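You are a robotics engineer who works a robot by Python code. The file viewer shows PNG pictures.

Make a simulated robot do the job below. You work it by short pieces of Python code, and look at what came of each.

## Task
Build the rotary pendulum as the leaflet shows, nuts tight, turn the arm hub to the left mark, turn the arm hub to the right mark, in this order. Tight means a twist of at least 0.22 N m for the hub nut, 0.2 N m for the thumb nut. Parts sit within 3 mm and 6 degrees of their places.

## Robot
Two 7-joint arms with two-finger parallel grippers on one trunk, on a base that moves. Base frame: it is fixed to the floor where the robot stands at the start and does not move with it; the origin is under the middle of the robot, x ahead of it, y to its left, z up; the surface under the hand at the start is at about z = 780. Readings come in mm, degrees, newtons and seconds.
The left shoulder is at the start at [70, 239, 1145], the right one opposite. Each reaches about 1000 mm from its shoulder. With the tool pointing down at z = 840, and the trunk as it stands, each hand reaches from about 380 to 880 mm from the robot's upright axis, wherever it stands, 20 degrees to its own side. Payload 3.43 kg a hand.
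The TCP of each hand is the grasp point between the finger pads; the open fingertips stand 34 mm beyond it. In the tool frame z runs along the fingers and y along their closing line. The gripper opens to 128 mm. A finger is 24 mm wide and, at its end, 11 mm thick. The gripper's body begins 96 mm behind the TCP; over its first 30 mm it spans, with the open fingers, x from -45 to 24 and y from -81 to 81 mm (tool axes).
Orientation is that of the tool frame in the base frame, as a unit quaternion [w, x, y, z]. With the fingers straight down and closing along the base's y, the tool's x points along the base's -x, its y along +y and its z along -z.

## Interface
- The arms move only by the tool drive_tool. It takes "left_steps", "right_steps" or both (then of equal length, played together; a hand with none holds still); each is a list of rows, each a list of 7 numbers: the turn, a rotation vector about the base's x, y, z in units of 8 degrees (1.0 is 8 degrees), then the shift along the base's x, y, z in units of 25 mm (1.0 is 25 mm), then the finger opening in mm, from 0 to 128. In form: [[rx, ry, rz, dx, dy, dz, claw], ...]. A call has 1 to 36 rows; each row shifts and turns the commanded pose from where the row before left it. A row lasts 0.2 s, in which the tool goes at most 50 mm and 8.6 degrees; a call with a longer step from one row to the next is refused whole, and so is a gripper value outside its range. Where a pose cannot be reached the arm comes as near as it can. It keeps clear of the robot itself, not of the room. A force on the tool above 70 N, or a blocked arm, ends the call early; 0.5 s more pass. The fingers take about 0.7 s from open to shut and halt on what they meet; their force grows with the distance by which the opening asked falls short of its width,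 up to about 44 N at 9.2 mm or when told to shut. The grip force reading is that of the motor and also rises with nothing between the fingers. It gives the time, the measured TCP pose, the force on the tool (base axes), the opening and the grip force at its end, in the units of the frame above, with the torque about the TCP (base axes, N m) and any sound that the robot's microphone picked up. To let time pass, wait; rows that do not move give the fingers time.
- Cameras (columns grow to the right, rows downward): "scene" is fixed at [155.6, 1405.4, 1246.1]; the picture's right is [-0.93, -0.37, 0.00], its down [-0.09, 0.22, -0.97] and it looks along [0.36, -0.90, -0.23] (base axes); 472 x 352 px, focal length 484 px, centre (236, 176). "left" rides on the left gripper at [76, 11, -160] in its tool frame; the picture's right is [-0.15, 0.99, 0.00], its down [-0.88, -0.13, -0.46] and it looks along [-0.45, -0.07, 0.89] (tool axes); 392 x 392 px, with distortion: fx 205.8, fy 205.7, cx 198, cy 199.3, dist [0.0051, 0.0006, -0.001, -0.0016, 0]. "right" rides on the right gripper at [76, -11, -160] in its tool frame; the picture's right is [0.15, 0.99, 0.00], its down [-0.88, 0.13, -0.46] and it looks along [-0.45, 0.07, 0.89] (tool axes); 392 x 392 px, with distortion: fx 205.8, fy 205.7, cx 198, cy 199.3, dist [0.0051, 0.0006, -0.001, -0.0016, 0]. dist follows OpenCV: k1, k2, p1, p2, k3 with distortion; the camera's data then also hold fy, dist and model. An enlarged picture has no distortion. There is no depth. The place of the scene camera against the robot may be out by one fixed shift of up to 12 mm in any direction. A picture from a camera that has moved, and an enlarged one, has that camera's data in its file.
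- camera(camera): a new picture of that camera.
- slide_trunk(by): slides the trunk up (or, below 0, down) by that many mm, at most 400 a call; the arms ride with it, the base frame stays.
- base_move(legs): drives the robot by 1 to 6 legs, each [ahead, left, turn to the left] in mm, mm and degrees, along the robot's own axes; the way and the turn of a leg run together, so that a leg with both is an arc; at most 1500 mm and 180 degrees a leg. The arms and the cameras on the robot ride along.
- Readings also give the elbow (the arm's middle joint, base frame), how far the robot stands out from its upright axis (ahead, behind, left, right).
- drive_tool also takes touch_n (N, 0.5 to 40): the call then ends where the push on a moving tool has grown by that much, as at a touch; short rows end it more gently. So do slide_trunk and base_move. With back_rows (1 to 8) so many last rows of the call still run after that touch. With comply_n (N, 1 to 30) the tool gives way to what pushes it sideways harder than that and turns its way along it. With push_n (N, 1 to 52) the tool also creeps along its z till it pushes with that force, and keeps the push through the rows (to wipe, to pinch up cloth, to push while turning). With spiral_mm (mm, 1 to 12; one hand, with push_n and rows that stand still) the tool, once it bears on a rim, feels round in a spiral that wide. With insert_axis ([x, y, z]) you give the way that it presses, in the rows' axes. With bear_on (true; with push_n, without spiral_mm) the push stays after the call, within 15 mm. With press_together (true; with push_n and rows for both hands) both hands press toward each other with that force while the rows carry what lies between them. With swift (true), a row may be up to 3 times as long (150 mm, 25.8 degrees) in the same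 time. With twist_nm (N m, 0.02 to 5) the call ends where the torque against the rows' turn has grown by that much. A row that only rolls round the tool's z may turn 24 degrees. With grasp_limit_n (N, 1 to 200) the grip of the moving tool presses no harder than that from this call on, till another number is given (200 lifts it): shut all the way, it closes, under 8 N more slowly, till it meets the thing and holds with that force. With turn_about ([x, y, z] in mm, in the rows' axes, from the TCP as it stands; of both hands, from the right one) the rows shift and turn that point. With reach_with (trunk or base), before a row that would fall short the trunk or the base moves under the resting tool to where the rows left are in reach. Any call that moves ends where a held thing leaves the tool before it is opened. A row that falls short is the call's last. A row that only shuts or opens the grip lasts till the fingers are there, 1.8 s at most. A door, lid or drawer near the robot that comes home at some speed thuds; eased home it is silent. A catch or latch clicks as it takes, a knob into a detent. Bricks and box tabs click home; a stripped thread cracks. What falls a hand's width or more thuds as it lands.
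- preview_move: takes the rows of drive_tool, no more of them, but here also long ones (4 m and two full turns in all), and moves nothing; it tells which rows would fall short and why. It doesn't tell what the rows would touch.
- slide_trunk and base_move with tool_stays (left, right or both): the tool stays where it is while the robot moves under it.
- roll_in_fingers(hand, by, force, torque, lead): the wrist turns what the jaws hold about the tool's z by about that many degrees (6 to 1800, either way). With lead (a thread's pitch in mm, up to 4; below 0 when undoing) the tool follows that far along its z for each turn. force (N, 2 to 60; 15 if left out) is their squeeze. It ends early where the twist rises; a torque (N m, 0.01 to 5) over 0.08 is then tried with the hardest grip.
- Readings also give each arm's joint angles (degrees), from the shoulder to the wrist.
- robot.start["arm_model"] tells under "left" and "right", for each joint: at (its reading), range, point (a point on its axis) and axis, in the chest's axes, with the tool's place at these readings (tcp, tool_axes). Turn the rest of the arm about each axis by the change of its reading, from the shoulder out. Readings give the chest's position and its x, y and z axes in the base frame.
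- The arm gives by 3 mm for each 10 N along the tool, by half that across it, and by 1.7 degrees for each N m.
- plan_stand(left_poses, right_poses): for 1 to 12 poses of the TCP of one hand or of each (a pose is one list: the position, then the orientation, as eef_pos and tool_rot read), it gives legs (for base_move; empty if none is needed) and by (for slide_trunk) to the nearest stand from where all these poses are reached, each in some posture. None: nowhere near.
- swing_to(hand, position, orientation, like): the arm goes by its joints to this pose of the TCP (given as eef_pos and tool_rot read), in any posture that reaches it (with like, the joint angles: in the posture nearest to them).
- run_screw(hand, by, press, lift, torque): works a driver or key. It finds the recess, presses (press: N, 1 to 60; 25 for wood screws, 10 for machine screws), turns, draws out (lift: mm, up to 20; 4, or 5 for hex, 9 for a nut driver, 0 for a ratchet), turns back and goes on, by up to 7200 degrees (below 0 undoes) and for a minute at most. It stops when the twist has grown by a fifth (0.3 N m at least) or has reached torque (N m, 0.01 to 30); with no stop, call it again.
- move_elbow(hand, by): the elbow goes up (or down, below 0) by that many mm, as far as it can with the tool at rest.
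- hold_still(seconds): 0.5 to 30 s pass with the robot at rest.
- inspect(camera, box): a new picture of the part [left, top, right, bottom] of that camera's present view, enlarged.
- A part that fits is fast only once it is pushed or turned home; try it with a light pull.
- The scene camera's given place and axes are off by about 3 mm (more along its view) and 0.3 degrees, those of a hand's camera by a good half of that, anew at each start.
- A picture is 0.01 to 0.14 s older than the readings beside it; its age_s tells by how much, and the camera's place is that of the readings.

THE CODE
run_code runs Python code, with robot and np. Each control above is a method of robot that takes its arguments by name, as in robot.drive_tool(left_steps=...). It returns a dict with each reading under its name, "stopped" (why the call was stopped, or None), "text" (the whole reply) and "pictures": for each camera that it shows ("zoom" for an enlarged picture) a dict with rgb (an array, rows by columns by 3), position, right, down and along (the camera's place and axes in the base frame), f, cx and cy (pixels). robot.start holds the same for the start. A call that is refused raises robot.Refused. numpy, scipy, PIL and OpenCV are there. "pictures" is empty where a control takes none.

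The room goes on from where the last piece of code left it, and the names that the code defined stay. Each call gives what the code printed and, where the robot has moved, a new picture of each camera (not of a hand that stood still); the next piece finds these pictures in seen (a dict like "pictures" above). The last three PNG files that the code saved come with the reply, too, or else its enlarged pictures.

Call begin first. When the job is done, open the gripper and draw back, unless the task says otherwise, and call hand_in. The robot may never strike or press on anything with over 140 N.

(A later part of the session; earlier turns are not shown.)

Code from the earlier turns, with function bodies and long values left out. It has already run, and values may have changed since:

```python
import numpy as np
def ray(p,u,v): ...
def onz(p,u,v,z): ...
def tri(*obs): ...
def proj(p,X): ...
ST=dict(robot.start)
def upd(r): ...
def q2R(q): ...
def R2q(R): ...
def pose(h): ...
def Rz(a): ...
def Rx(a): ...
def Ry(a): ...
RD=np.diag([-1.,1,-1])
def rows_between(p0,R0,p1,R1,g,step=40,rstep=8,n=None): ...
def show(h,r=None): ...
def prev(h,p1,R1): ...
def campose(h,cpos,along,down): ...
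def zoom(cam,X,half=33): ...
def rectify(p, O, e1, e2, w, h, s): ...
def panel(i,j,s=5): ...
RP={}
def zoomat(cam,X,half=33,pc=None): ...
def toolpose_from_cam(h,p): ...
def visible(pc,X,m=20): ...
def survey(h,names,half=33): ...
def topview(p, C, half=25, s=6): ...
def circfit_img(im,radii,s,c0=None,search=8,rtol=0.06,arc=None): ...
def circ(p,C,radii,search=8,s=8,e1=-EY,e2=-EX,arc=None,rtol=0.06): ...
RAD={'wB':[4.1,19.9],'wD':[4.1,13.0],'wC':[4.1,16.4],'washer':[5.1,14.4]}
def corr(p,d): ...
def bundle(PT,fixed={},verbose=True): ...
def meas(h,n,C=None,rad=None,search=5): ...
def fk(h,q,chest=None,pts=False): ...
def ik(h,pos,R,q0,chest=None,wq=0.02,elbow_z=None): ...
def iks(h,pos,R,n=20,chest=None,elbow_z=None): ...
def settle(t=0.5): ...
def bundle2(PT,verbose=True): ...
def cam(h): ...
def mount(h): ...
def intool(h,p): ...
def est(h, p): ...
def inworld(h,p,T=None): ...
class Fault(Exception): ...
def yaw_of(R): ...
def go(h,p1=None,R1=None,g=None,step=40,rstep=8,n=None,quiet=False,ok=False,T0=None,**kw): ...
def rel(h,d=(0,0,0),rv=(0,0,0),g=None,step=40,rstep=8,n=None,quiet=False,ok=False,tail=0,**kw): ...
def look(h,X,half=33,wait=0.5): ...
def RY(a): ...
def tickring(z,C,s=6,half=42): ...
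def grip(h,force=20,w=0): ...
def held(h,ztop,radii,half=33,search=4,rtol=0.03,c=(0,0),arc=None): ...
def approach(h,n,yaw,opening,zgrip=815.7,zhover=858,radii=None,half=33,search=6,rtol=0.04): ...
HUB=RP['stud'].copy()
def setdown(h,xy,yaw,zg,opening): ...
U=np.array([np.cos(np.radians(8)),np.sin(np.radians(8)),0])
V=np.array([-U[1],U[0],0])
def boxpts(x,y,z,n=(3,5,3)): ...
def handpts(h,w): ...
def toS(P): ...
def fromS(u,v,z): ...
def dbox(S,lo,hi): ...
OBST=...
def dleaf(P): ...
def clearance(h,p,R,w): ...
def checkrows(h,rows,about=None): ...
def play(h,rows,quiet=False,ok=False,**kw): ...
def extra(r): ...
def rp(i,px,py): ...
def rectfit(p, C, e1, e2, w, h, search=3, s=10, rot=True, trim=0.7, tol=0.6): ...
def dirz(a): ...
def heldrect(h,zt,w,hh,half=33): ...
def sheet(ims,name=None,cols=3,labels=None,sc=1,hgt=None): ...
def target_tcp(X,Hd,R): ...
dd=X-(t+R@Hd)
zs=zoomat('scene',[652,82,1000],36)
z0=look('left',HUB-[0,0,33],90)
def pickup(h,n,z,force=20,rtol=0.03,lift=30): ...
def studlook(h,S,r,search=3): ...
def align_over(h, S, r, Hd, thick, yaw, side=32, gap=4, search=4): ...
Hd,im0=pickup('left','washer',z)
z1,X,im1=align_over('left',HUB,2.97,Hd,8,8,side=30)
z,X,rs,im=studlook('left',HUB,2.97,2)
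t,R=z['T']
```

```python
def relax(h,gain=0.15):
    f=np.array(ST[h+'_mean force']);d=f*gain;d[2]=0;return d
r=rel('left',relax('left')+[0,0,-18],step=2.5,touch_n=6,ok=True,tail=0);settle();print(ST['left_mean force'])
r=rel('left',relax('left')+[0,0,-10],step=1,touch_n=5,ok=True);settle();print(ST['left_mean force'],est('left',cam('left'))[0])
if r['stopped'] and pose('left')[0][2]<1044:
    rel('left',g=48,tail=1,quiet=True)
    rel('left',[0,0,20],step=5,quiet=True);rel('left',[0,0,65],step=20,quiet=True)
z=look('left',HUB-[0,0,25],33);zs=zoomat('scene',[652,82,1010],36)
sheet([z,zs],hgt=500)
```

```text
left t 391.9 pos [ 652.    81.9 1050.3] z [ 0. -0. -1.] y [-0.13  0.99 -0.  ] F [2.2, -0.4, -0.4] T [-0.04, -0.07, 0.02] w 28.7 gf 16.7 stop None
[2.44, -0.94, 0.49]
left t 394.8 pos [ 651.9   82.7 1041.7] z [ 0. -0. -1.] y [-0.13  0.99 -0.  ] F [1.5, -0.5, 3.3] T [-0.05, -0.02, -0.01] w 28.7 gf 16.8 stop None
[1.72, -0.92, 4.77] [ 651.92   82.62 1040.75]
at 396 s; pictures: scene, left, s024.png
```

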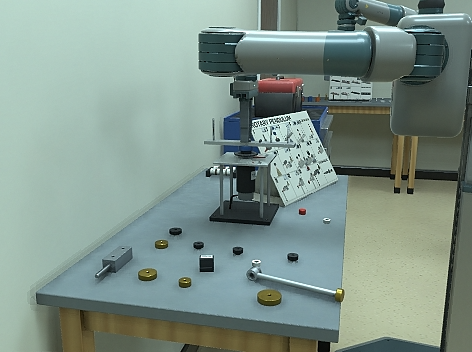

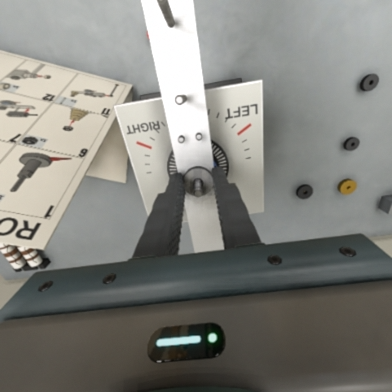

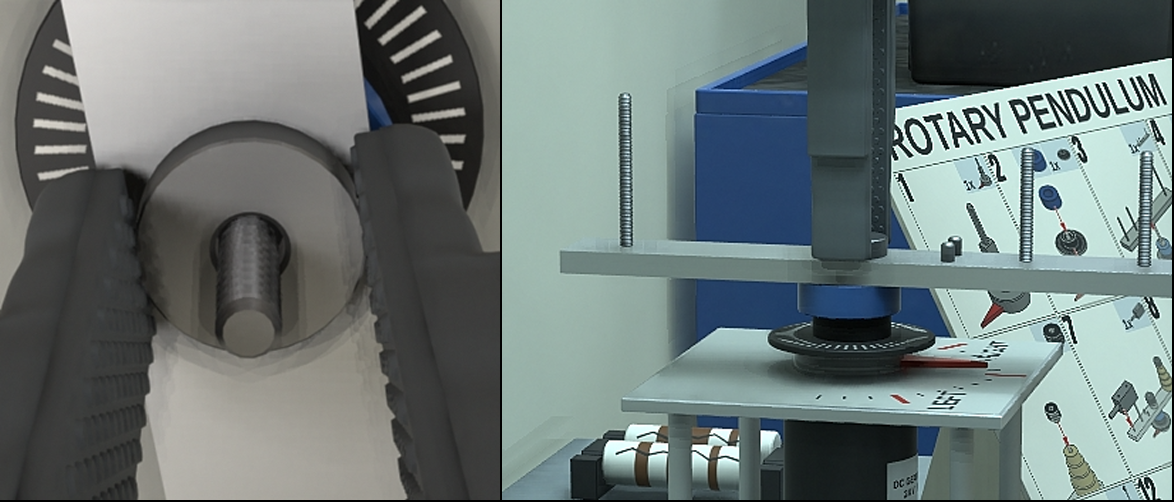

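```python
rel('left',[0,0,0.8],quiet=True)
rel('left',g=48,tail=1,quiet=True)
rel('left',[0,0,20],step=5,quiet=True);rel('left',[0,0,65],step=20,quiet=True)
z=look('left',HUB-[0,0,25],33)
X,rs,im=circ(z,HUB,[2.97],search=3,s=12);print('stud',X,rs)
for zz in (1013,1015):
    X2,rs,im=circ(z,[X[0],X[1],zz],[14.6],search=3,rtol=0.03);print(X2,rs)
go('left',[740,320,1120],RY(8),g=56,quiet=True)
go('left',[768,316,900],RY(8),step=25,quiet=True)
print(ST['right_joint angles'],pose('right')[0])
for tilt in(20,30):
    Rh=Rz(8)@Ry(-tilt)@RD;ph=fromS(-133,0,1001)-Rh[:,2]*26
    print(tilt,ph)
    for j3 in(-60,-90,-120):
        q1,e=ik('right',ph,Rh,[110,20,j3,120,-70,100,-80],wq=0.05);print(q1.round(0),round(e,2),fk('right',q1,pts=True)[2][3])
sheet([z],hgt=400)
```

```text
stud [ 650.98   82.4  1038.96] [2.95]
[ 651.05   82.61 1013.  ] [14.52]
[ 650.66   82.88 1015.  ] [14.64]
[8.6, 103.8, 17.8, 131.9, -62.0, 99.5, -84.5] [ 460.  -439.1 1200.2]
20 [ 512.23   62.74 1025.43]
[  90.    3.  -91.  132. -108.  100.  -60.] 0.07 [ 619.4  -230.2  1248.72]
[  96.    2.  -96.  132. -106.   92.  -58.] 0.06 [ 617.08 -227.64 1294.97]
[ 103.    1. -101.  132. -104.   85.  -56.] 0.06 [ 609.76 -220.98 1339.93]
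30 [ 508.16   62.17 1023.52]
[  90.   -1.  -95.  137. -117.  106.  -53.] 0.09 [ 617.91 -204.6  1247.08]
[  96.   -1.  -99.  137. -115.  100.  -50.] 0.08 [ 615.93 -199.93 1287.55]
[ 101.   -2. -103.  137. -114.   93.  -47.] 0.08 [ 609.97 -192.6  1326.59]
at 404 s; pictures: scene, left, s025.png
```

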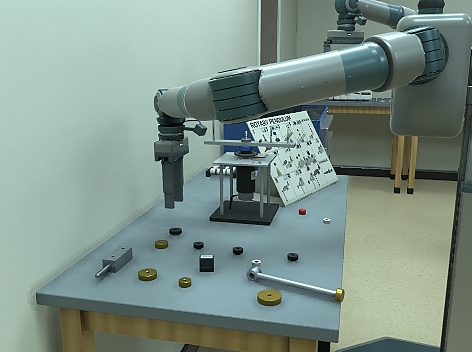

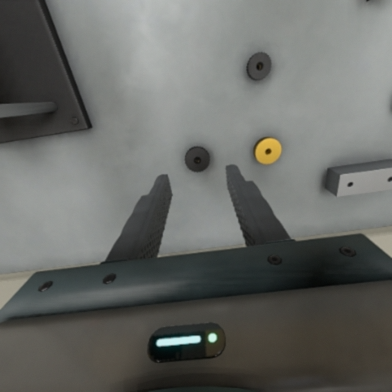

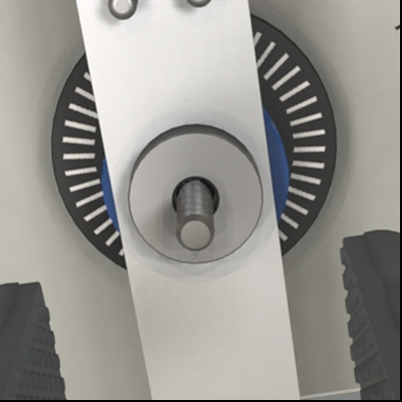

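```python
q0=np.array(ST['right_joint angles'])
for tp,yw in (([480,-400,1230],-40),([520,-330,1230],-30),([540,-250,1230],-20)):
    q1,e=ik('right',np.array(tp,float),RY(yw),[100,60,-75,125,-65,100,-85],wq=0.05);print(tp,q1.round(0),round(e,2),fk('right',q1,pts=True)[2][3])
    print(np.array([fk('right',q0+(q1-q0)*t)[0] for t in np.linspace(0,1,6)]).round(0).tolist())
```

```text
[480, -400, 1230] [111.  76. -72. 130. -59. 115. -78.] 0.02 [ 314.36 -649.34 1308.57]
[[456.0, -442.0, 1201.0], [445.0, -451.0, 1192.0], [447.0, -444.0, 1185.0], [458.0, -427.0, 1187.0], [471.0, -410.0, 1202.0], [480.0, -400.0, 1230.0]]
[520, -330, 1230] [109.  64. -73. 128. -61. 111. -79.] 0.01 [ 392.26 -612.63 1331.13]
[[456.0, -442.0, 1201.0], [453.0, -443.0, 1183.0], [466.0, -421.0, 1172.0], [488.0, -388.0, 1176.0], [507.0, -354.0, 1196.0], [520.0, -330.0, 1230.0]]
[540, -250, 1230] [109.  52. -74. 127. -61. 107. -79.] 0.01 [ 461.06 -559.19 1353.95]
[[456.0, -442.0, 1201.0], [460.0, -433.0, 1176.0], [483.0, -395.0, 1162.0], [510.0, -341.0, 1170.0], [530.0, -288.0, 1195.0], [540.0, -250.0, 1230.0]]
at 404 s; pictures: none, as the robot has not moved
```

```python
r=upd(robot.swing_to(hand='right',position=[520,-330,1230],orientation=R2q(RY(-30)),like=[109,64,-73,128,-61,111,-79]))
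show('right');extra(r);print(ST['right_joint angles'])
Rh=Rz(8)@Ry(-22)@RD
go('right',[540,-100,1170],RY(0),g=64,step=25,quiet=True)
ph=fromS(-133,0,1001)-Rh[:,2]*26
go('right',ph+[0,0,85],Rh,step=20);print(ST['right_joint angles'],ST['right_elbow'])
z=look('right',fromS(-100,0,1010),70)
im=rectify(z,fromS(-160,30,1006.3),U,-V,180,60,8)
sheet([z,im],hgt=480)
```

```text
right t 409.8 pos [ 520.2 -329.5 1229.3] z [-0.    0.01 -1.  ] y [0.5  0.86 0.  ] F [0.3, 0.0, 0.3] T [0.03, -0.04, 0.02] w 128.1 gf 0.0 stop None
[110.3, 64.5, -73.3, 128.0, -59.9, 110.7, -79.3]
right t 414.7 pos [ 512.6   61.3 1109.2] z [ 0.37  0.06 -0.93] y [-0.14  0.99  0.  ] F [0.7, 0.4, -0.7] T [0.02, 0.04, -0.03] w 63.9 gf 0.0 stop None
[107.1, 3.9, -87.4, 132.7, -94.1, 92.4, -58.9] [597.0, -234.4, 1372.4]
at 415 s; pictures: scene, right, s026.png
```

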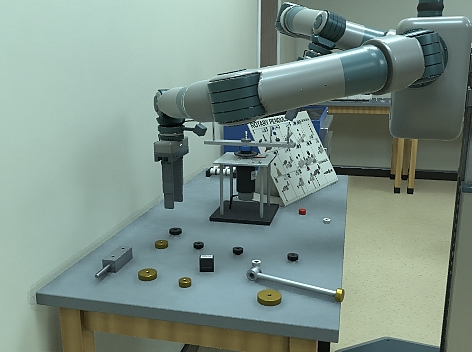

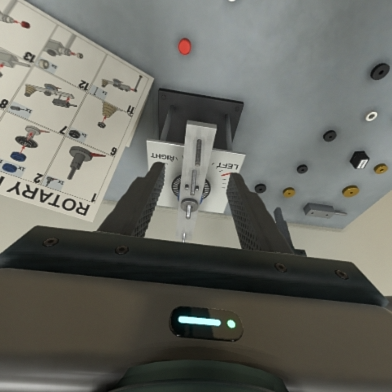

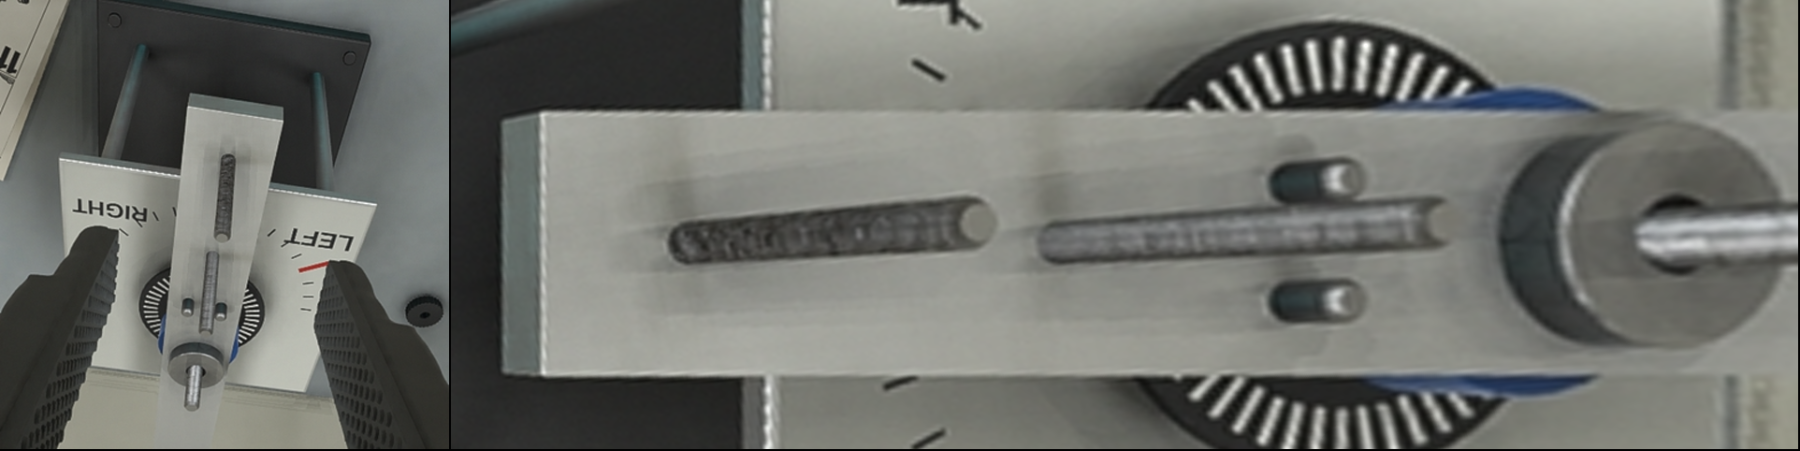

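```python
go('right',ph-V*1.5+[0,0,30],Rh,step=8,touch_n=4,T0=z['T'],quiet=True)
settle();go('right',ph-V*1.5,Rh,step=4,touch_n=4)
z=look('right',fromS(-130,0,1003),45)
im=rectify(z,fromS(-165,45,1006.3),U,-V,80,90,8)
print(toS(z['T'][0]+z['T'][1][:,2]*26))
zs=zoomat('scene',fromS(-80,0,1020),45)
sheet([z,im,zs],hgt=550)
```

```text
right t 421.3 pos [ 511.4   63.  1024.4] z [ 0.37  0.06 -0.93] y [-0.14  0.99  0.  ] F [0.9, -0.5, -0.3] T [0.01, 0.0, -0.01] w 63.9 gf 0.2 stop None
[-133.14    0.1   999.92]
at 422 s; pictures: scene, right, s027.png
```

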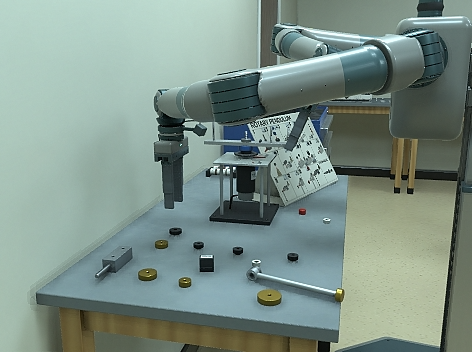

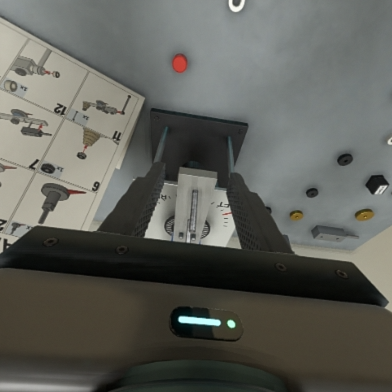

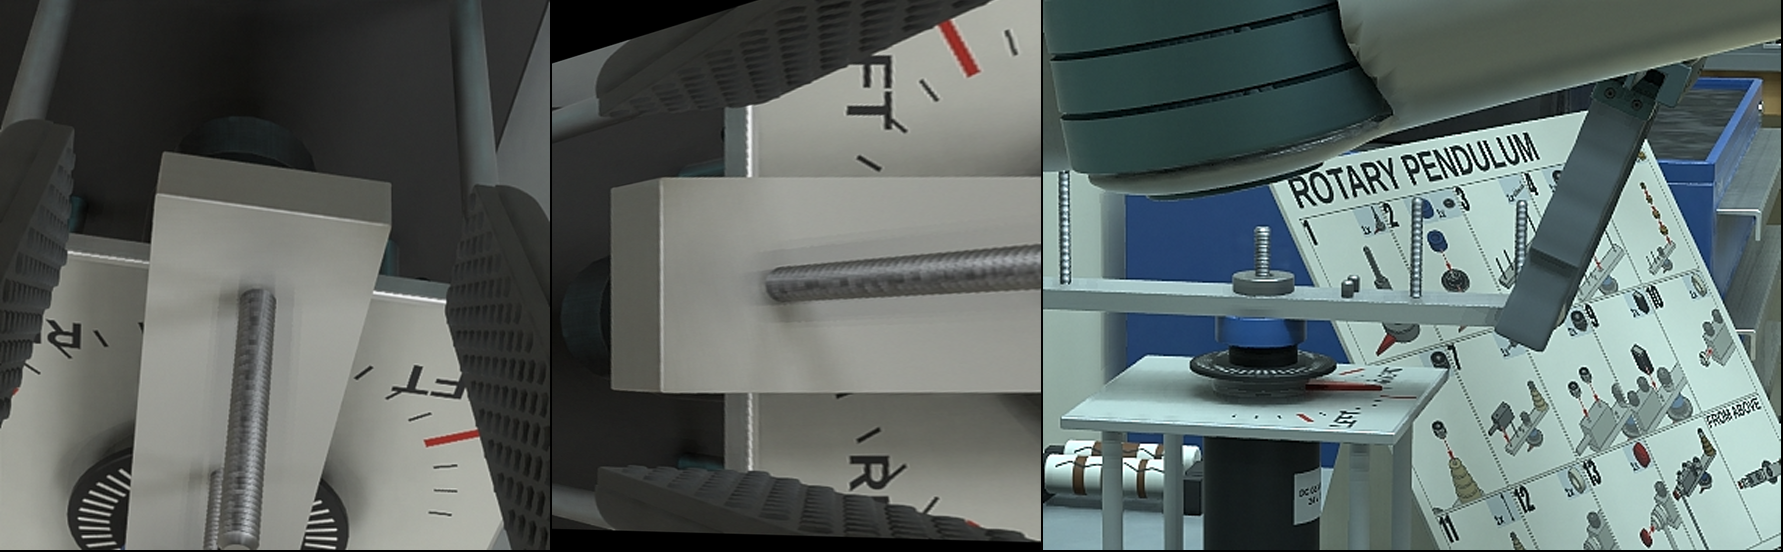

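```python
rel('right',g=38.5,tail=2,grasp_limit_n=10)
def centre(h,n,z,X,tol=0.25,tries=3,rtol=0.06,want=(0,0.25)):
    for i in range(tries):
        t,R=z['T'];l=R.T@(X-t);e=np.array([l[0]-want[0],l[1]-want[1],0])
        if np.linalg.norm(e)<tol:break
        rel(h,R@e*[1,1,0],quiet=True)
        z=look(h,X);X,rs,im=circ(z,X,RAD[n],search=2,rtol=rtol);t,R=z['T'];print('  centre',R.T@(X-t),t[2])
    return z,X
go('left',[768,316,900],RY(98),quiet=True);print(ST['left_joint angles'])
z,X,im=approach('left','nut3',98,52,zgrip=816.5,rtol=0.06)
z,X=centre('left','nut3',z,X)
Hd,im0=pickup('left','nut3',z,force=20,rtol=0.05)
t,R=pose('left');zs=zoomat('scene',t-[0,0,30],30)
sheet([im,im0,zs],hgt=450)
```

```text
right t 424.5 pos [ 511.4   62.8 1024. ] z [ 0.37  0.05 -0.93] y [-0.14  0.99  0.  ] F [-0.2, -0.5, -0.1] T [0.02, 0.02, -0.01] w 39.7 gf 0.0 stop None
[72.9, 45.6, -79.4, 90.4, -101.6, 88.2, -38.0]
nut3 hover [768.33 315.97 794.  ] [ 4.99 16.25] [768.83 314.92 856.  ]
nut3 near [768.59 315.7  794.  ] [ 4.97 16.22] [767.31 315.42 834.16]
nut3 down [768.54 316.76 794.  ] [ 4.99 16.2 ] [769.3  316.96 816.62] in tool [ 0.19  0.78 22.62]
  centre [ 0.14  0.83 22.72] 816.7191335083666
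  centre [ 0.18 -0.1  22.77] 816.7708236358192
  centre [-0.08  0.34 22.92] 816.914390929911
nut3 held [ 0.1   0.41 22.91] [ 5.01 16.43] w 33.0 F [0.02, 0.09, -0.36]
at 439 s; pictures: scene, right, left, s028.png
```

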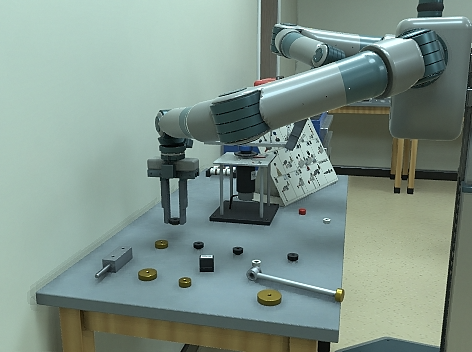

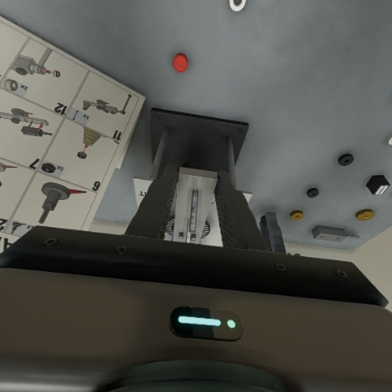

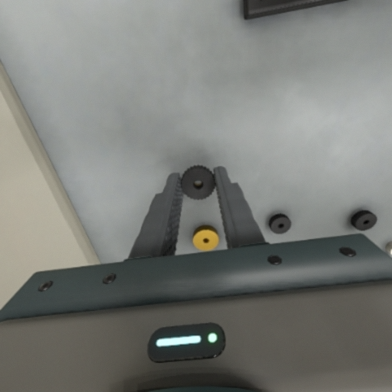

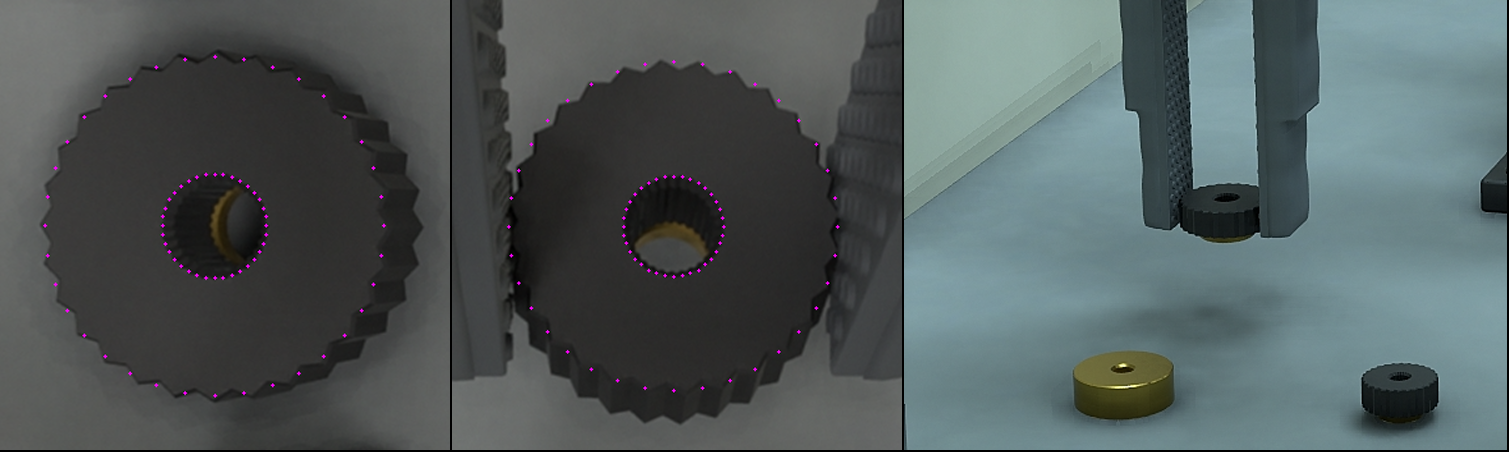

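```python
go('left',[750,300,1000],RY(98),step=25,quiet=True)
go('left',[680,240,1115],RY(98),step=20,quiet=True)
go('left',fromS(0,32,1110),RY(98),step=15,quiet=True);settle()
z1,X,im1=align_over('left',HUB,2.97,Hd,14,98,side=32)
settle();t0=est('left',cam('left'))[0];print('over',t0,t0+pose('left')[1]@Hd)
r=rel('left',[0,0,-10],step=0.6,touch_n=3,ok=True)
z=look('left',HUB,33);t,R=z['T'];print(t,'nut bottom',t[2]-Hd[2]-14,ST['left_mean force'],ST['left_joint angles'],R[:2,2].round(3).tolist())
zs=zoomat('scene',HUB,30)
sheet([z1,z,zs],hgt=500)
```

```text
stud [ 652.13   81.8  1038.96] [2.96] tcp [ 648.94  114.23 1081.09] tilt [-0.0, -0.002]
over [ 650.94   81.53 1078.63] [ 650.52   81.34 1055.72]
left t 454.9 pos [ 651.4   82.2 1068.6] z [ 0. -0. -1.] y [-0.99 -0.14  0.  ] F [0.5, 0.0, 0.1] T [0.01, -0.02, 0.03] w 33.0 gf 16.6 stop None
[ 651.66   82.05 1067.39] nut bottom 1030.480473977012 [0.2, 0.34, -0.27] [93.9, 27.9, -83.9, 112.0, -84.1, 96.0, 2.6] [-0.001, -0.001]
at 455 s; pictures: scene, left, s029.png
```

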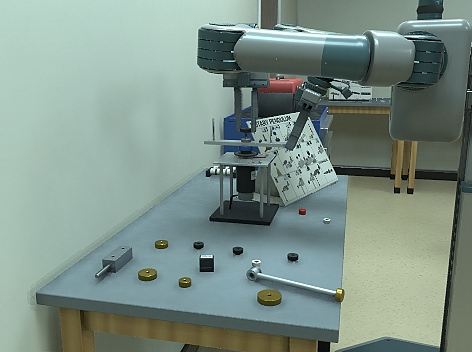

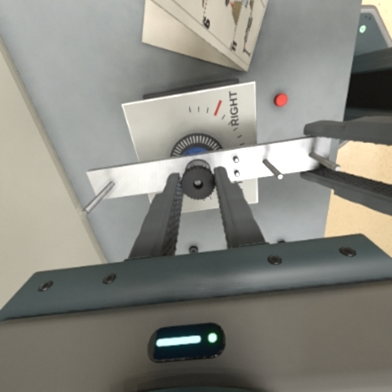

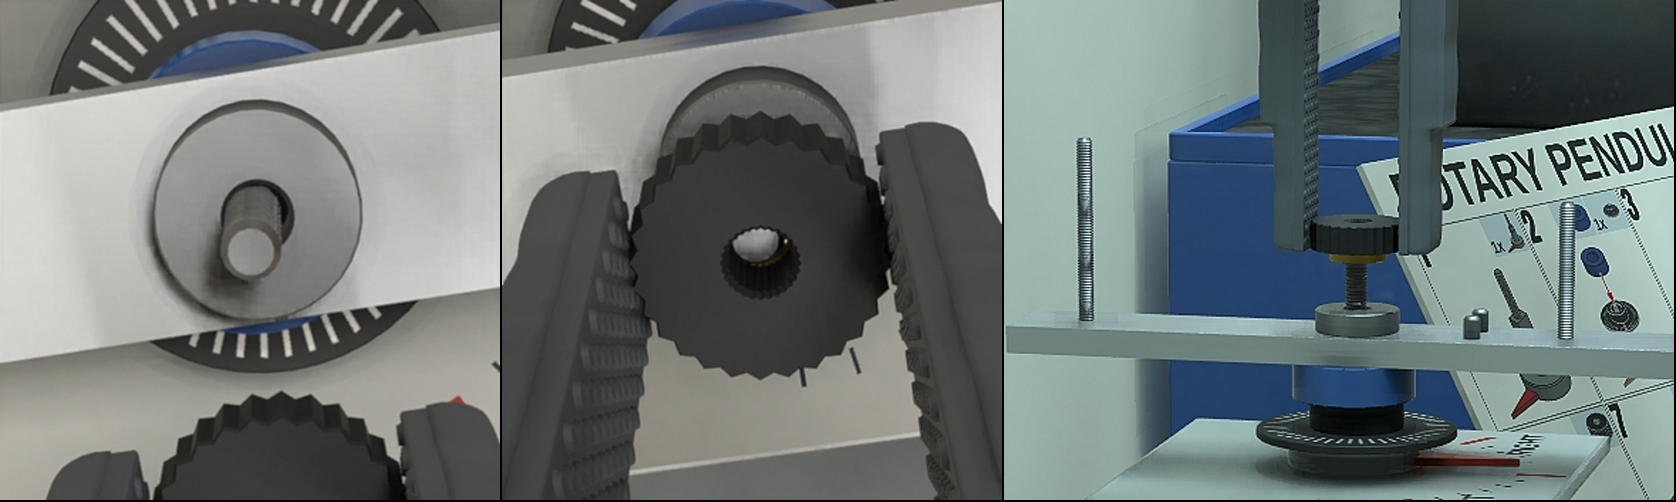

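```python
r=rel('left',[0.3,0.1,-15],step=0.6,touch_n=3,ok=True)
z=look('left',HUB,33);t,R=z['T'];print(t,'nut bottom',t[2]-Hd[2]-14,ST['left_mean force'],ST['left_joint angles'],R[:2,2].round(3).tolist())
zs=zoomat('scene',HUB-[0,0,15],30)
sheet([z,zs],hgt=500)
```

```text
left t 460.5 pos [ 652.    82.5 1055.5] z [ 0. -0. -1.] y [-0.99 -0.14  0.  ] F [2.7, -0.3, -0.5] T [0.05, -0.05, 0.01] w 33.0 gf 16.9 stop stopped in row 23 (left hand): the force on the tool changed by as much as was asked; the commanded pose now lies on the row's line, as far along as the tool got
[ 652.03   82.73 1055.63] nut bottom 1018.7204987201292 [2.24, 0.56, 0.19] [92.8, 28.0, -84.5, 112.3, -85.4, 95.3, 2.6] [0.001, -0.0]
at 461 s; pictures: scene, left, s030.png
```

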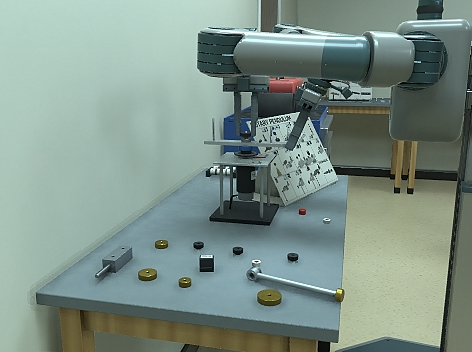

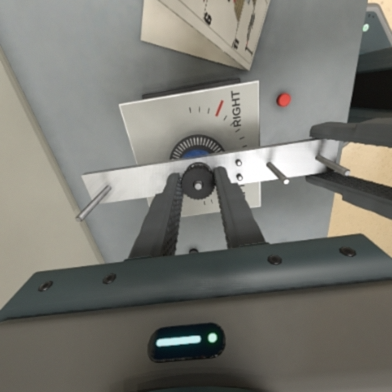

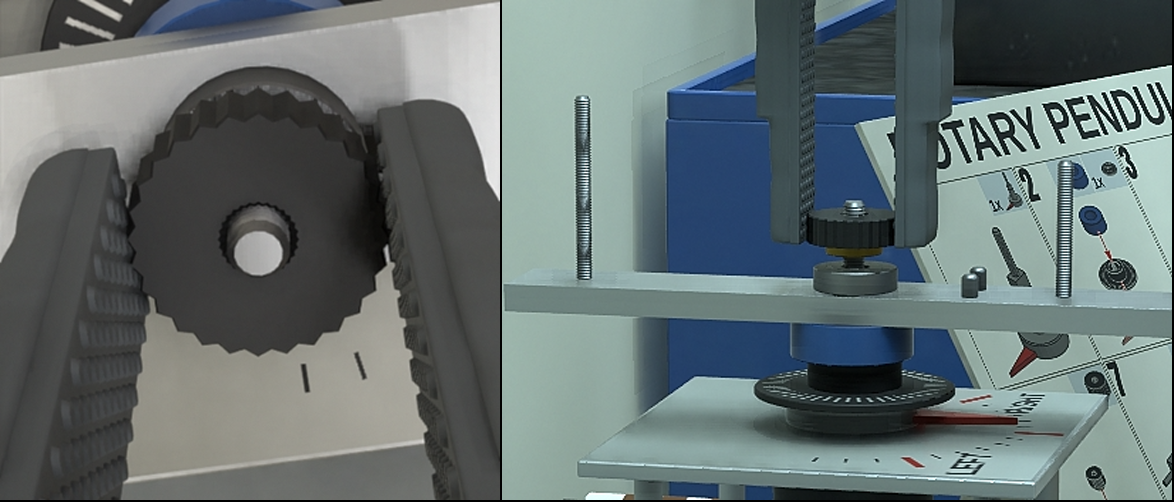

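```python
rel('left',relax('left',0.2),quiet=True)
r=rel('left',rv=[0,0,-140],rstep=7,push_n=3,twist_nm=0.15,ok=True,tail=0);print(r['text'])
z=look('left',HUB,33);t,R=z['T'];print(t,'nut bottom',t[2]-Hd[2]-14,ST['left_mean force'],ST['left_torque'],ST['right_mean force'])
zs=zoomat('scene',HUB-[0,0,15],30)
sheet([z,zs],hgt=500)
```

```text
left t 465.8 pos [ 652.1   82.3 1055. ] z [ 0.  0. -1.] y [0.68 0.74 0.  ] F [1.8, -0.4, 3.6] T [0.06, -0.07, 0.02] w 33.0 gf 16.9 stop None
time: 465.8
left_eef_pos: [652.1, 82.3, 1055.0]
left_tool_rot: [0.0, 0.362, 0.932, 0.001]
left_wrist_force: [1.8, -0.4, 3.6]
left_torque: [0.06, -0.07, 0.02]
left_gripper_width: 33.0
left_finger_force: 16.9
left_joint angles: [89.2, 27.5, -79.9, 112.3, -87.3, 99.3, -137.4]
left_elbow: [584.0, 408.4, 1236.2]
right_eef_pos: [511.5, 62.8, 1024.1]
right_tool_rot: [0.191, -0.069, 0.979, 0.013]
right_wrist_force: [0.4, -1.0, 0.0]
right_torque: [0.02, -0.01, -0.02]
right_gripper_width: 38.2
right_finger_force: 0.2
right_joint angles: [99.7, 1.8, -96.4, 134.4, -105.7, 91.7, -54.8]
right_elbow: [612.9, -219.4, 1304.9]
left joints allow a turn about the tool's z of: [30.0, -310.0]
trunk travel left (down, up): [-719.0, 221.0]
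robot x, y, heading: [116.9, 2.3, 0.3]
stands out: [594.0, 299.0, 480.0, 304.0]
chest position: [124.0, 0.2, 1238.3]
chest axes: [[1.0, 0.0, -0.0044], [0.0, 1.0, -0.0007], [0.0044, 0.0007, 1.0]]
stops so far: 1, the hardest at 87 N
[ 653.58   82.09 1055.52] nut bottom 1018.6081686801881 [2.42, 0.18, 3.0] [0.1, -0.08, 0.06] [-0.26, -0.33, 0.13]
at 466 s; pictures: scene, left, s031.png
```

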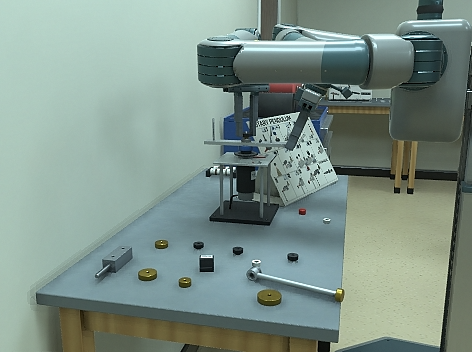

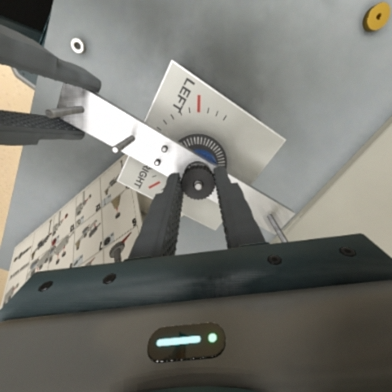

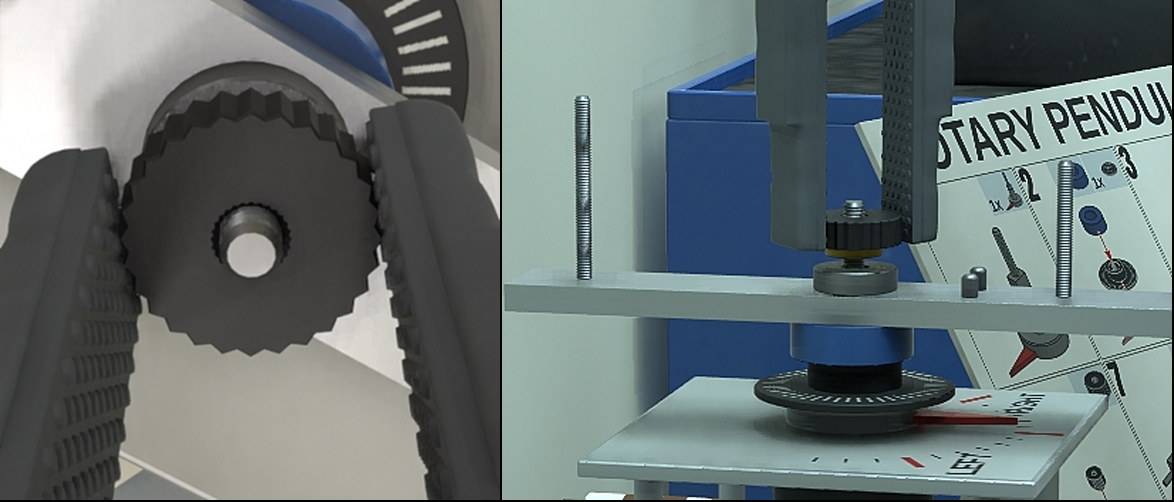

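```python
rel('left',relax('left',0.2),quiet=True)
r=upd(robot.roll_in_fingers(hand='left',by=720,force=15,lead=1.25));show('left');extra(r)
z=look('left',HUB,33);t,R=z['T'];print(t,ST['left_mean force'],ST['left_torque'],ST['right_mean force'],ST['left_joint angles'])
zs=zoomat('scene',HUB-[0,0,15],30)
sheet([z,zs],hgt=500)
```

```text
left t 514.1 pos [ 652.3   81.6 1054.8] z [ 0.01 -0.   -1.  ] y [0.67 0.74 0.  ] F [-0.1, 0.6, 0.0] T [0.01, 0.0, 0.01] w 51.0 gf 0.0 stop None
  >> fingers rolled: 720.0 | strokes: 5
[ 652.49   81.88 1054.2 ] [0.02, 0.14, -0.09] [-0.02, -0.03, -0.02] [-0.17, -0.03, 0.07] [83.9, 26.6, -73.3, 112.6, -90.4, 104.8, -137.3]
at 515 s; pictures: scene, left, s032.png
```

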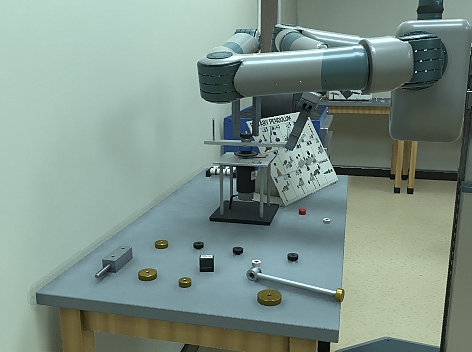

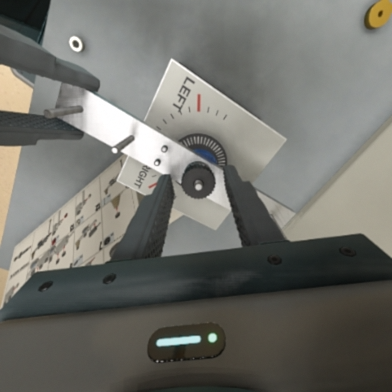

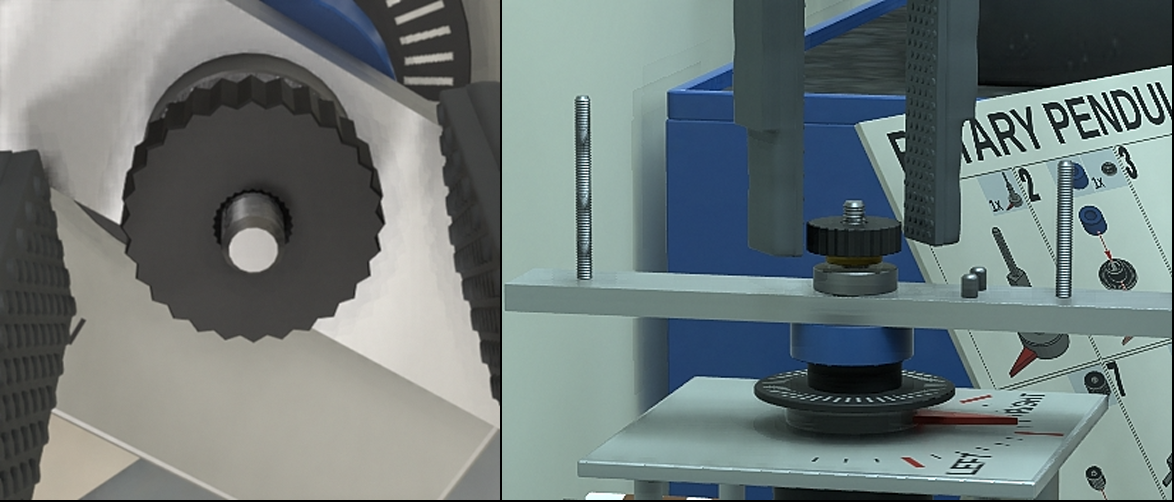

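```python
rel('left',[0,0,-1.5],quiet=True)
r=upd(robot.roll_in_fingers(hand='left',by=900,force=15,lead=1.25));show('left');extra(r)
z=look('left',HUB,33);t,R=z['T'];print(t,ST['left_mean force'],ST['left_torque'],ST['right_mean force'],ST['left_joint angles'],ST['left_elbow'])
zs=zoomat('scene',HUB-[0,0,15],30)
sheet([z,zs],hgt=500)
```

```text
left t 579.7 pos [ 651.8   80.9 1050.4] z [ 0.01  0.01 -1.  ] y [-0.71 -0.7  -0.01] F [0.2, 1.0, -0.5] T [-0.01, -0.02, 0.02] w 50.6 gf 0.1 stop None
  >> fingers rolled: 661.0 | strokes: 7
[ 652.01   81.67 1050.53] [-0.11, -0.21, 0.37] [0.01, -0.04, 0.01] [0.01, -0.17, 0.24] [81.8, 25.8, -71.2, 112.5, -91.9, 107.2, 39.7] [587.5, 394.0, 1194.0]
at 580 s; pictures: scene, left, s033.png
```

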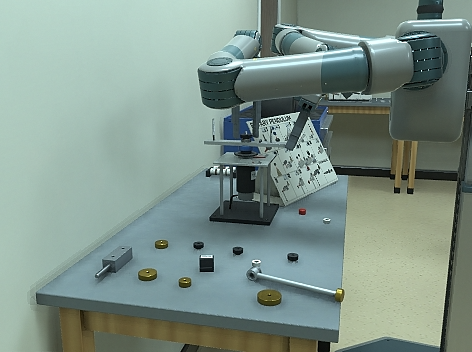

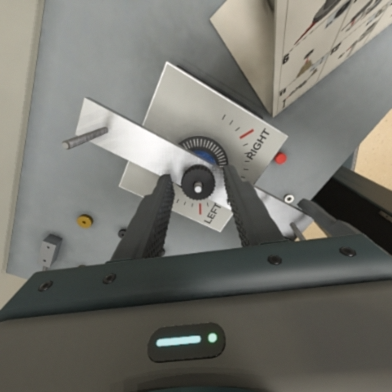

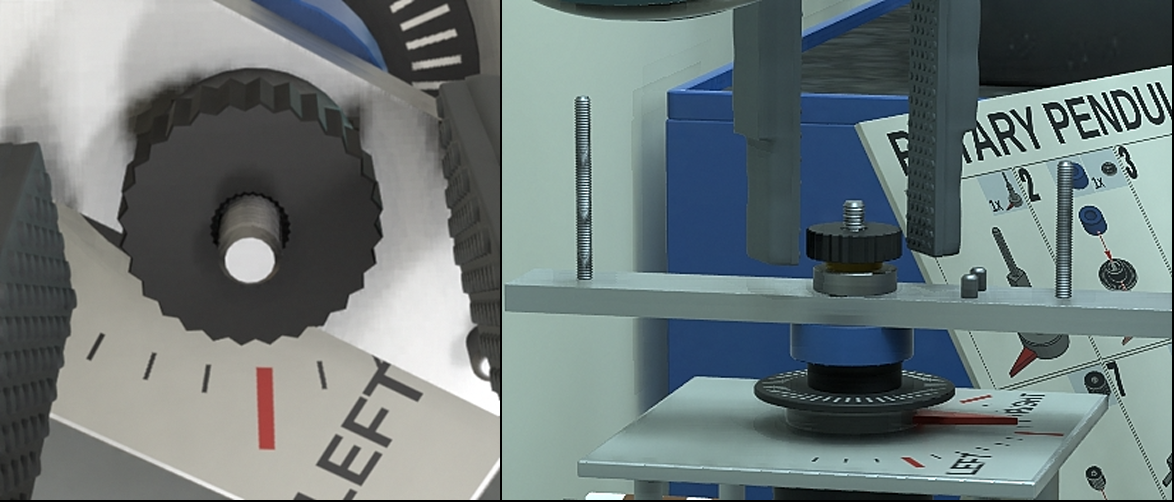

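```python
print({k:v for k,v in r.items() if k not in robot.start and k!='pictures'})
def torq(h,n=4):
    T=[]
    for i in range(n): settle();T.append(ST[h+'_torque'])
    return np.mean(T,0)
T0_=torq('left');print('zero',T0_)
rel('left',g=0,grasp_limit_n=44,tail=1)
print('gripped',torq('left',2),ST['left_mean force'])
tot=0
for i in range(12):
    rel('left',rv=[0,0,-2.5],n=2,quiet=True,twist_nm=0.5,ok=True);tot+=2.5
    T=torq('left',3);print(tot,T,'yaw',round(yaw_of(pose('left')[1]),1),ST['left_mean force'],'R',ST['right_mean force'])
    if T[2]-T0_[2]>0.29:break
```

```text
{'left_mean force': [-0.02, -0.33, 0.15], 'right_mean force': [-0.27, 0.5, 0.03], 'stops so far': '1, the hardest at 87 N', 'fingers rolled': 661.0, 'strokes': 7}
zero [-0.01 -0.    0.01]
left t 583.0 pos [ 652.    80.9 1050.4] z [ 0.01  0.01 -1.  ] y [-0.71 -0.7  -0.01] F [1.8, 0.6, -0.3] T [-0.09, 0.04, 0.02] w 32.3 gf 44.1 stop None
gripped [-0.01 -0.03  0.04] [2.24, -0.16, -0.04]
2.5 [-0.04 -0.02  0.11] yaw 132.4 [-1.82, -0.81, 0.09] R [-0.22, 0.2, -0.21]
5.0 [-0.08  0.03  0.16] yaw 129.9 [-1.65, -1.38, 0.18] R [-0.17, -0.17, -0.11]
7.5 [-0.05 -0.01  0.12] yaw 127.2 [2.43, -0.06, 0.7] R [0.18, 0.0, -0.54]
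10.0 [-0.05 -0.04  0.15] yaw 125.0 [2.58, 0.17, 0.52] R [-0.38, 0.71, -0.38]
12.5 [-0.1   0.21  0.17] yaw 122.1 [0.49, -0.57, 2.63] R [-0.4, 0.86, 0.17]
15.0 [0.03 0.01 0.16] yaw 119.8 [-2.57, 1.26, -0.28] R [-0.14, 0.36, -0.22]
17.5 [-0.01  0.2   0.15] yaw 117.2 [1.7, 2.65, 0.2] R [0.08, 0.2, -0.66]
20.0 [ 0.04 -0.04  0.15] yaw 114.7 [0.67, 2.39, 0.17] R [0.09, 0.31, 0.04]
22.5 [ 0.04 -0.03  0.16] yaw 112.4 [-2.06, 0.95, 0.1] R [0.06, 0.42, -0.23]
25.0 [-0.01 -0.03  0.17] yaw 109.6 [-1.38, -1.94, 0.0] R [0.09, 0.68, -0.55]
27.5 [-0.01  0.17  0.16] yaw 107.4 [-0.27, -1.64, 0.26] R [-0.06, 0.4, 0.01]
30.0 [-0.09  0.1   0.17] yaw 104.5 [-0.2, -0.84, 0.93] R [-0.26, 0.38, 0.31]
at 613 s; pictures: scene, left
```

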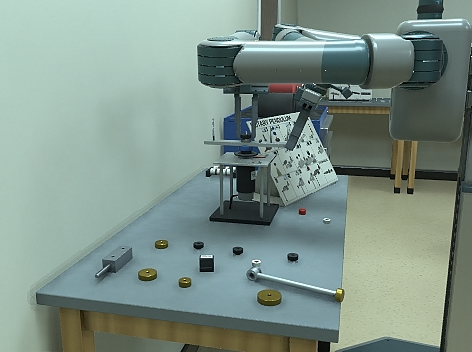

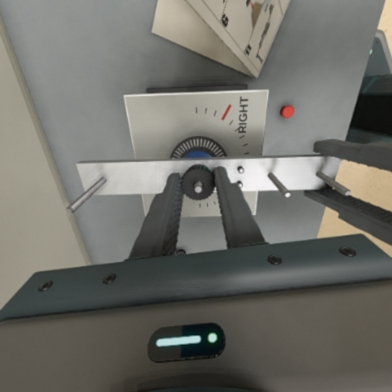

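```python
zs2=zoomat('scene',HUB-[0,0,15],30)
z=look('left',HUB,33)
zr_=look('right',fromS(-130,0,1003),45,0)
sheet([zs,zs2,z,zr_],hgt=450,cols=2)
print(ST['left_torque'],ST['left_joint angles'])
```

```text
[-0.05, 0.25, 0.12] [89.0, 27.6, -80.7, 112.6, -88.0, 98.5, 9.6]
at 613 s; pictures: scene, s034.png
```

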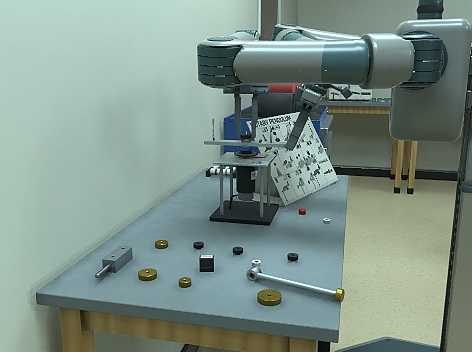

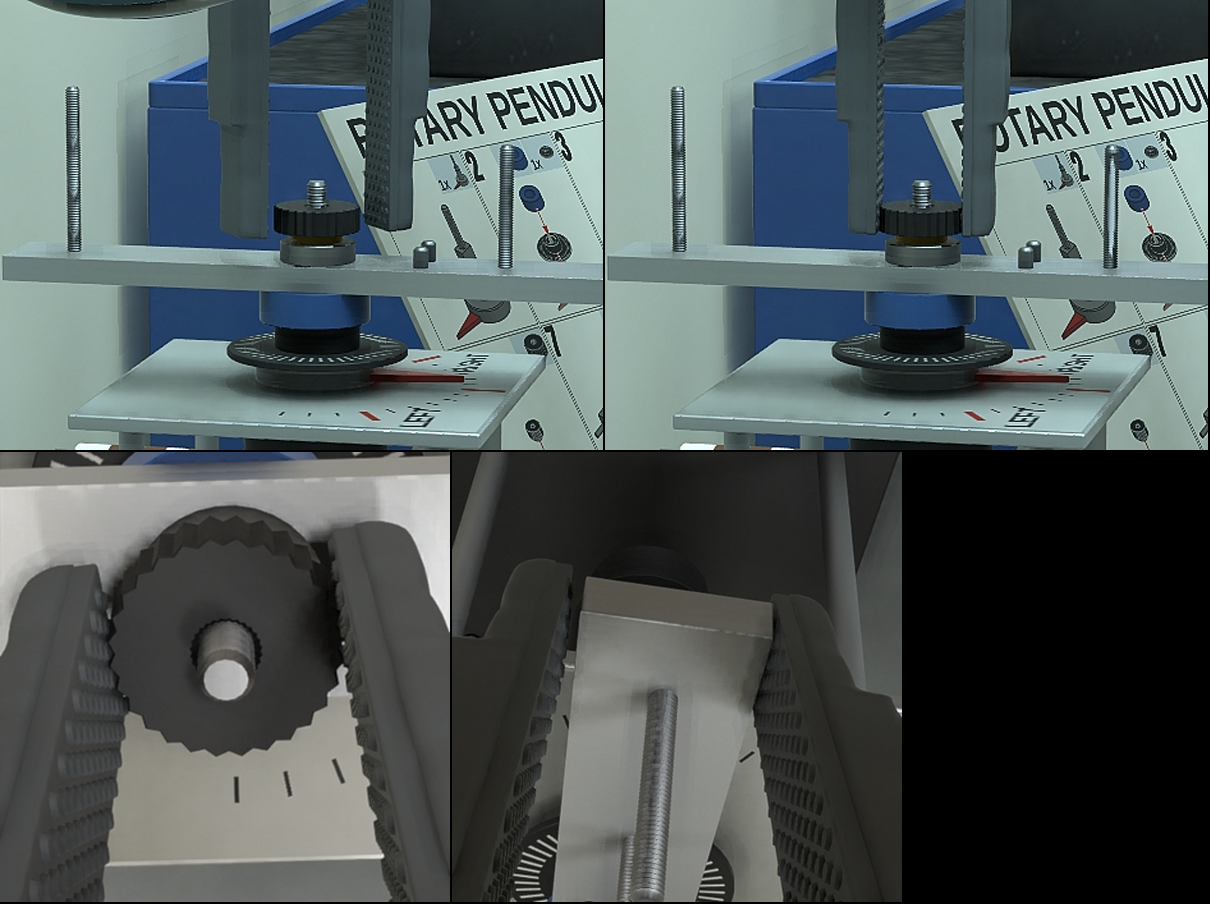

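```python
ims=[z['rgb']]
for i in range(12):
    r=rel('left',rv=[0,0,-8],n=4,quiet=True,twist_nm=0.5,ok=True);tot+=8;tz=ST['left_torque'][2]
    T=torq('left',3);print(tot,tz,T,'yaw',round(yaw_of(pose('left')[1]),1),ST['left_mean force'],'R',ST['right_mean force'],[l for l in r['text'].split('\n') if 'sound' in l or 'heard' in l])
    if i in(0,3):ims.append(look('left',HUB,33,0)['rgb'])
    if T[2]-T0_[2]>0.29:break
ims.append(look('left',HUB,33,0)['rgb'])
sheet(ims,cols=4)
```

```text
38.0 0.33 [ 0.02 -0.03  0.14] yaw 96.8 [-2.55, 0.95, -0.19] R [-0.38, 0.73, -0.25] []
46.0 -0.28 [ 0.   -0.05 -0.06] yaw 93.6 [-1.1, -1.54, -0.37] R [-0.04, 0.12, 0.0] []
54.0 -0.22 [ 0.01  0.04 -0.07] yaw 92.3 [-1.12, -0.52, -0.26] R [0.16, -0.35, -0.37] []
62.0 -0.22 [-0.03  0.01 -0.06] yaw 90.6 [-1.5, -1.08, 0.13] R [0.02, 0.43, 0.16] []
70.0 -0.27 [ 0.01 -0.01 -0.08] yaw 88.7 [-0.86, -1.11, -0.04] R [0.04, 0.04, -0.41] []
78.0 -0.31 [ 0.03 -0.05 -0.1 ] yaw 86.9 [-1.15, -0.88, -0.16] R [-0.15, -0.08, -0.46] []
86.0 0.28 [0.03 0.15 0.1 ] yaw 79.0 [-0.41, -0.95, 1.13] R [-0.12, 0.57, -0.64] []
94.0 0.57 [ 0.01 -0.07  0.5 ] yaw 71.8 [0.68, 2.11, 0.83] R [0.15, 0.61, -0.8] []
at 636 s; pictures: scene, left, s035.png
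```

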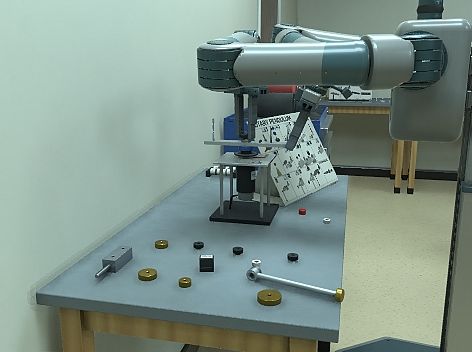

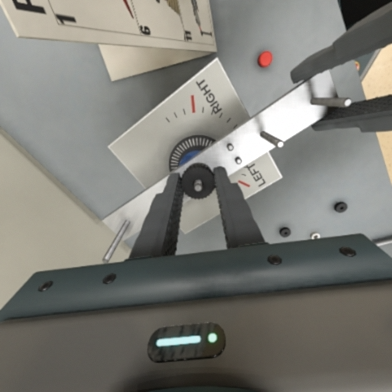

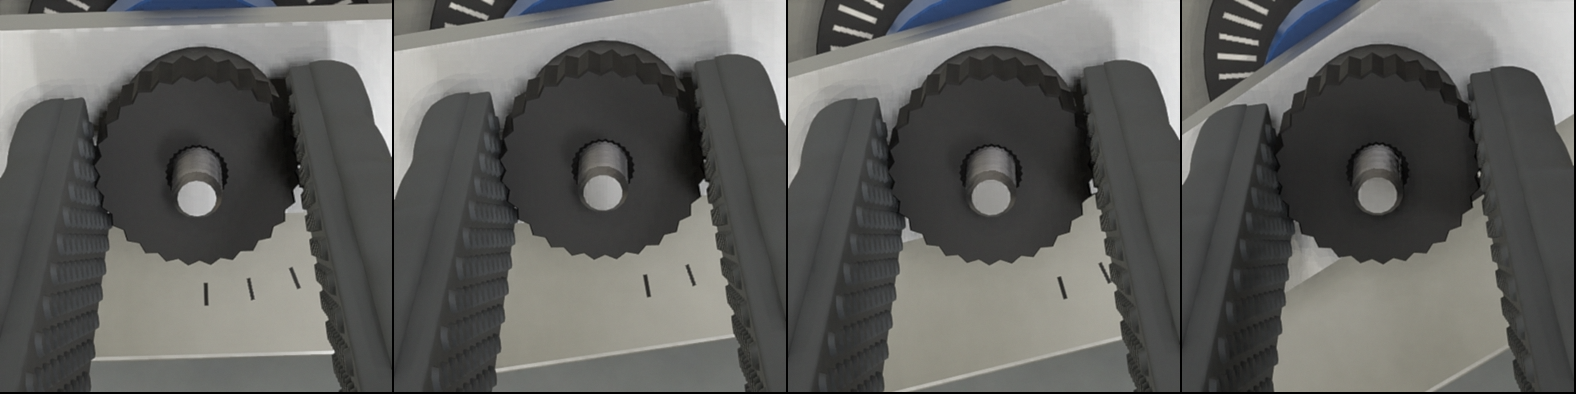

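```python
print([l for l in r['text'].split('\n') if not l.startswith(('left_','right_','chest','trunk','robot','stands'))])
print(torq('left',3))
rel('left',g=44,tail=1,quiet=True);print(torq('left',2))
rel('left',g=0,grasp_limit_n=44,tail=1,quiet=True);print(torq('left',2))
for i in range(6):
    r=rel('left',rv=[0,0,-0.6],n=1,quiet=True);tz=ST['left_torque'][2]
    T=torq('left',3);print(0.6*(i+1),tz,T,'yaw',round(yaw_of(pose('left')[1]),1),'R',ST['right_mean force'])
    if T[2]>0.28:break
rel('left',g=52,tail=1,quiet=True)
zs2=zoomat('scene',HUB-[0,0,15],30)
sheet([zs2],hgt=500)
```

```text
['time: 635.0', "left joints allow a turn about the tool's z of: [140.0, -200.0]", 'stops so far: 1, the hardest at 87 N']
[ 0.01 -0.11  0.45]
[-0.01 -0.01 -0.01]
[0.1  0.09 0.  ]
0.6 0.18 [0.07 0.01 0.2 ] yaw 70.4 R [-0.45, 0.33, 0.15]
1.2 0.26 [ 0.06 -0.03  0.24] yaw 70.3 R [0.05, -0.19, 0.12]
1.7999999999999998 0.43 [ 0.03 -0.    0.46] yaw 70.0 R [-0.56, 0.66, -0.16]
at 649 s; pictures: scene, left, s036.png
```

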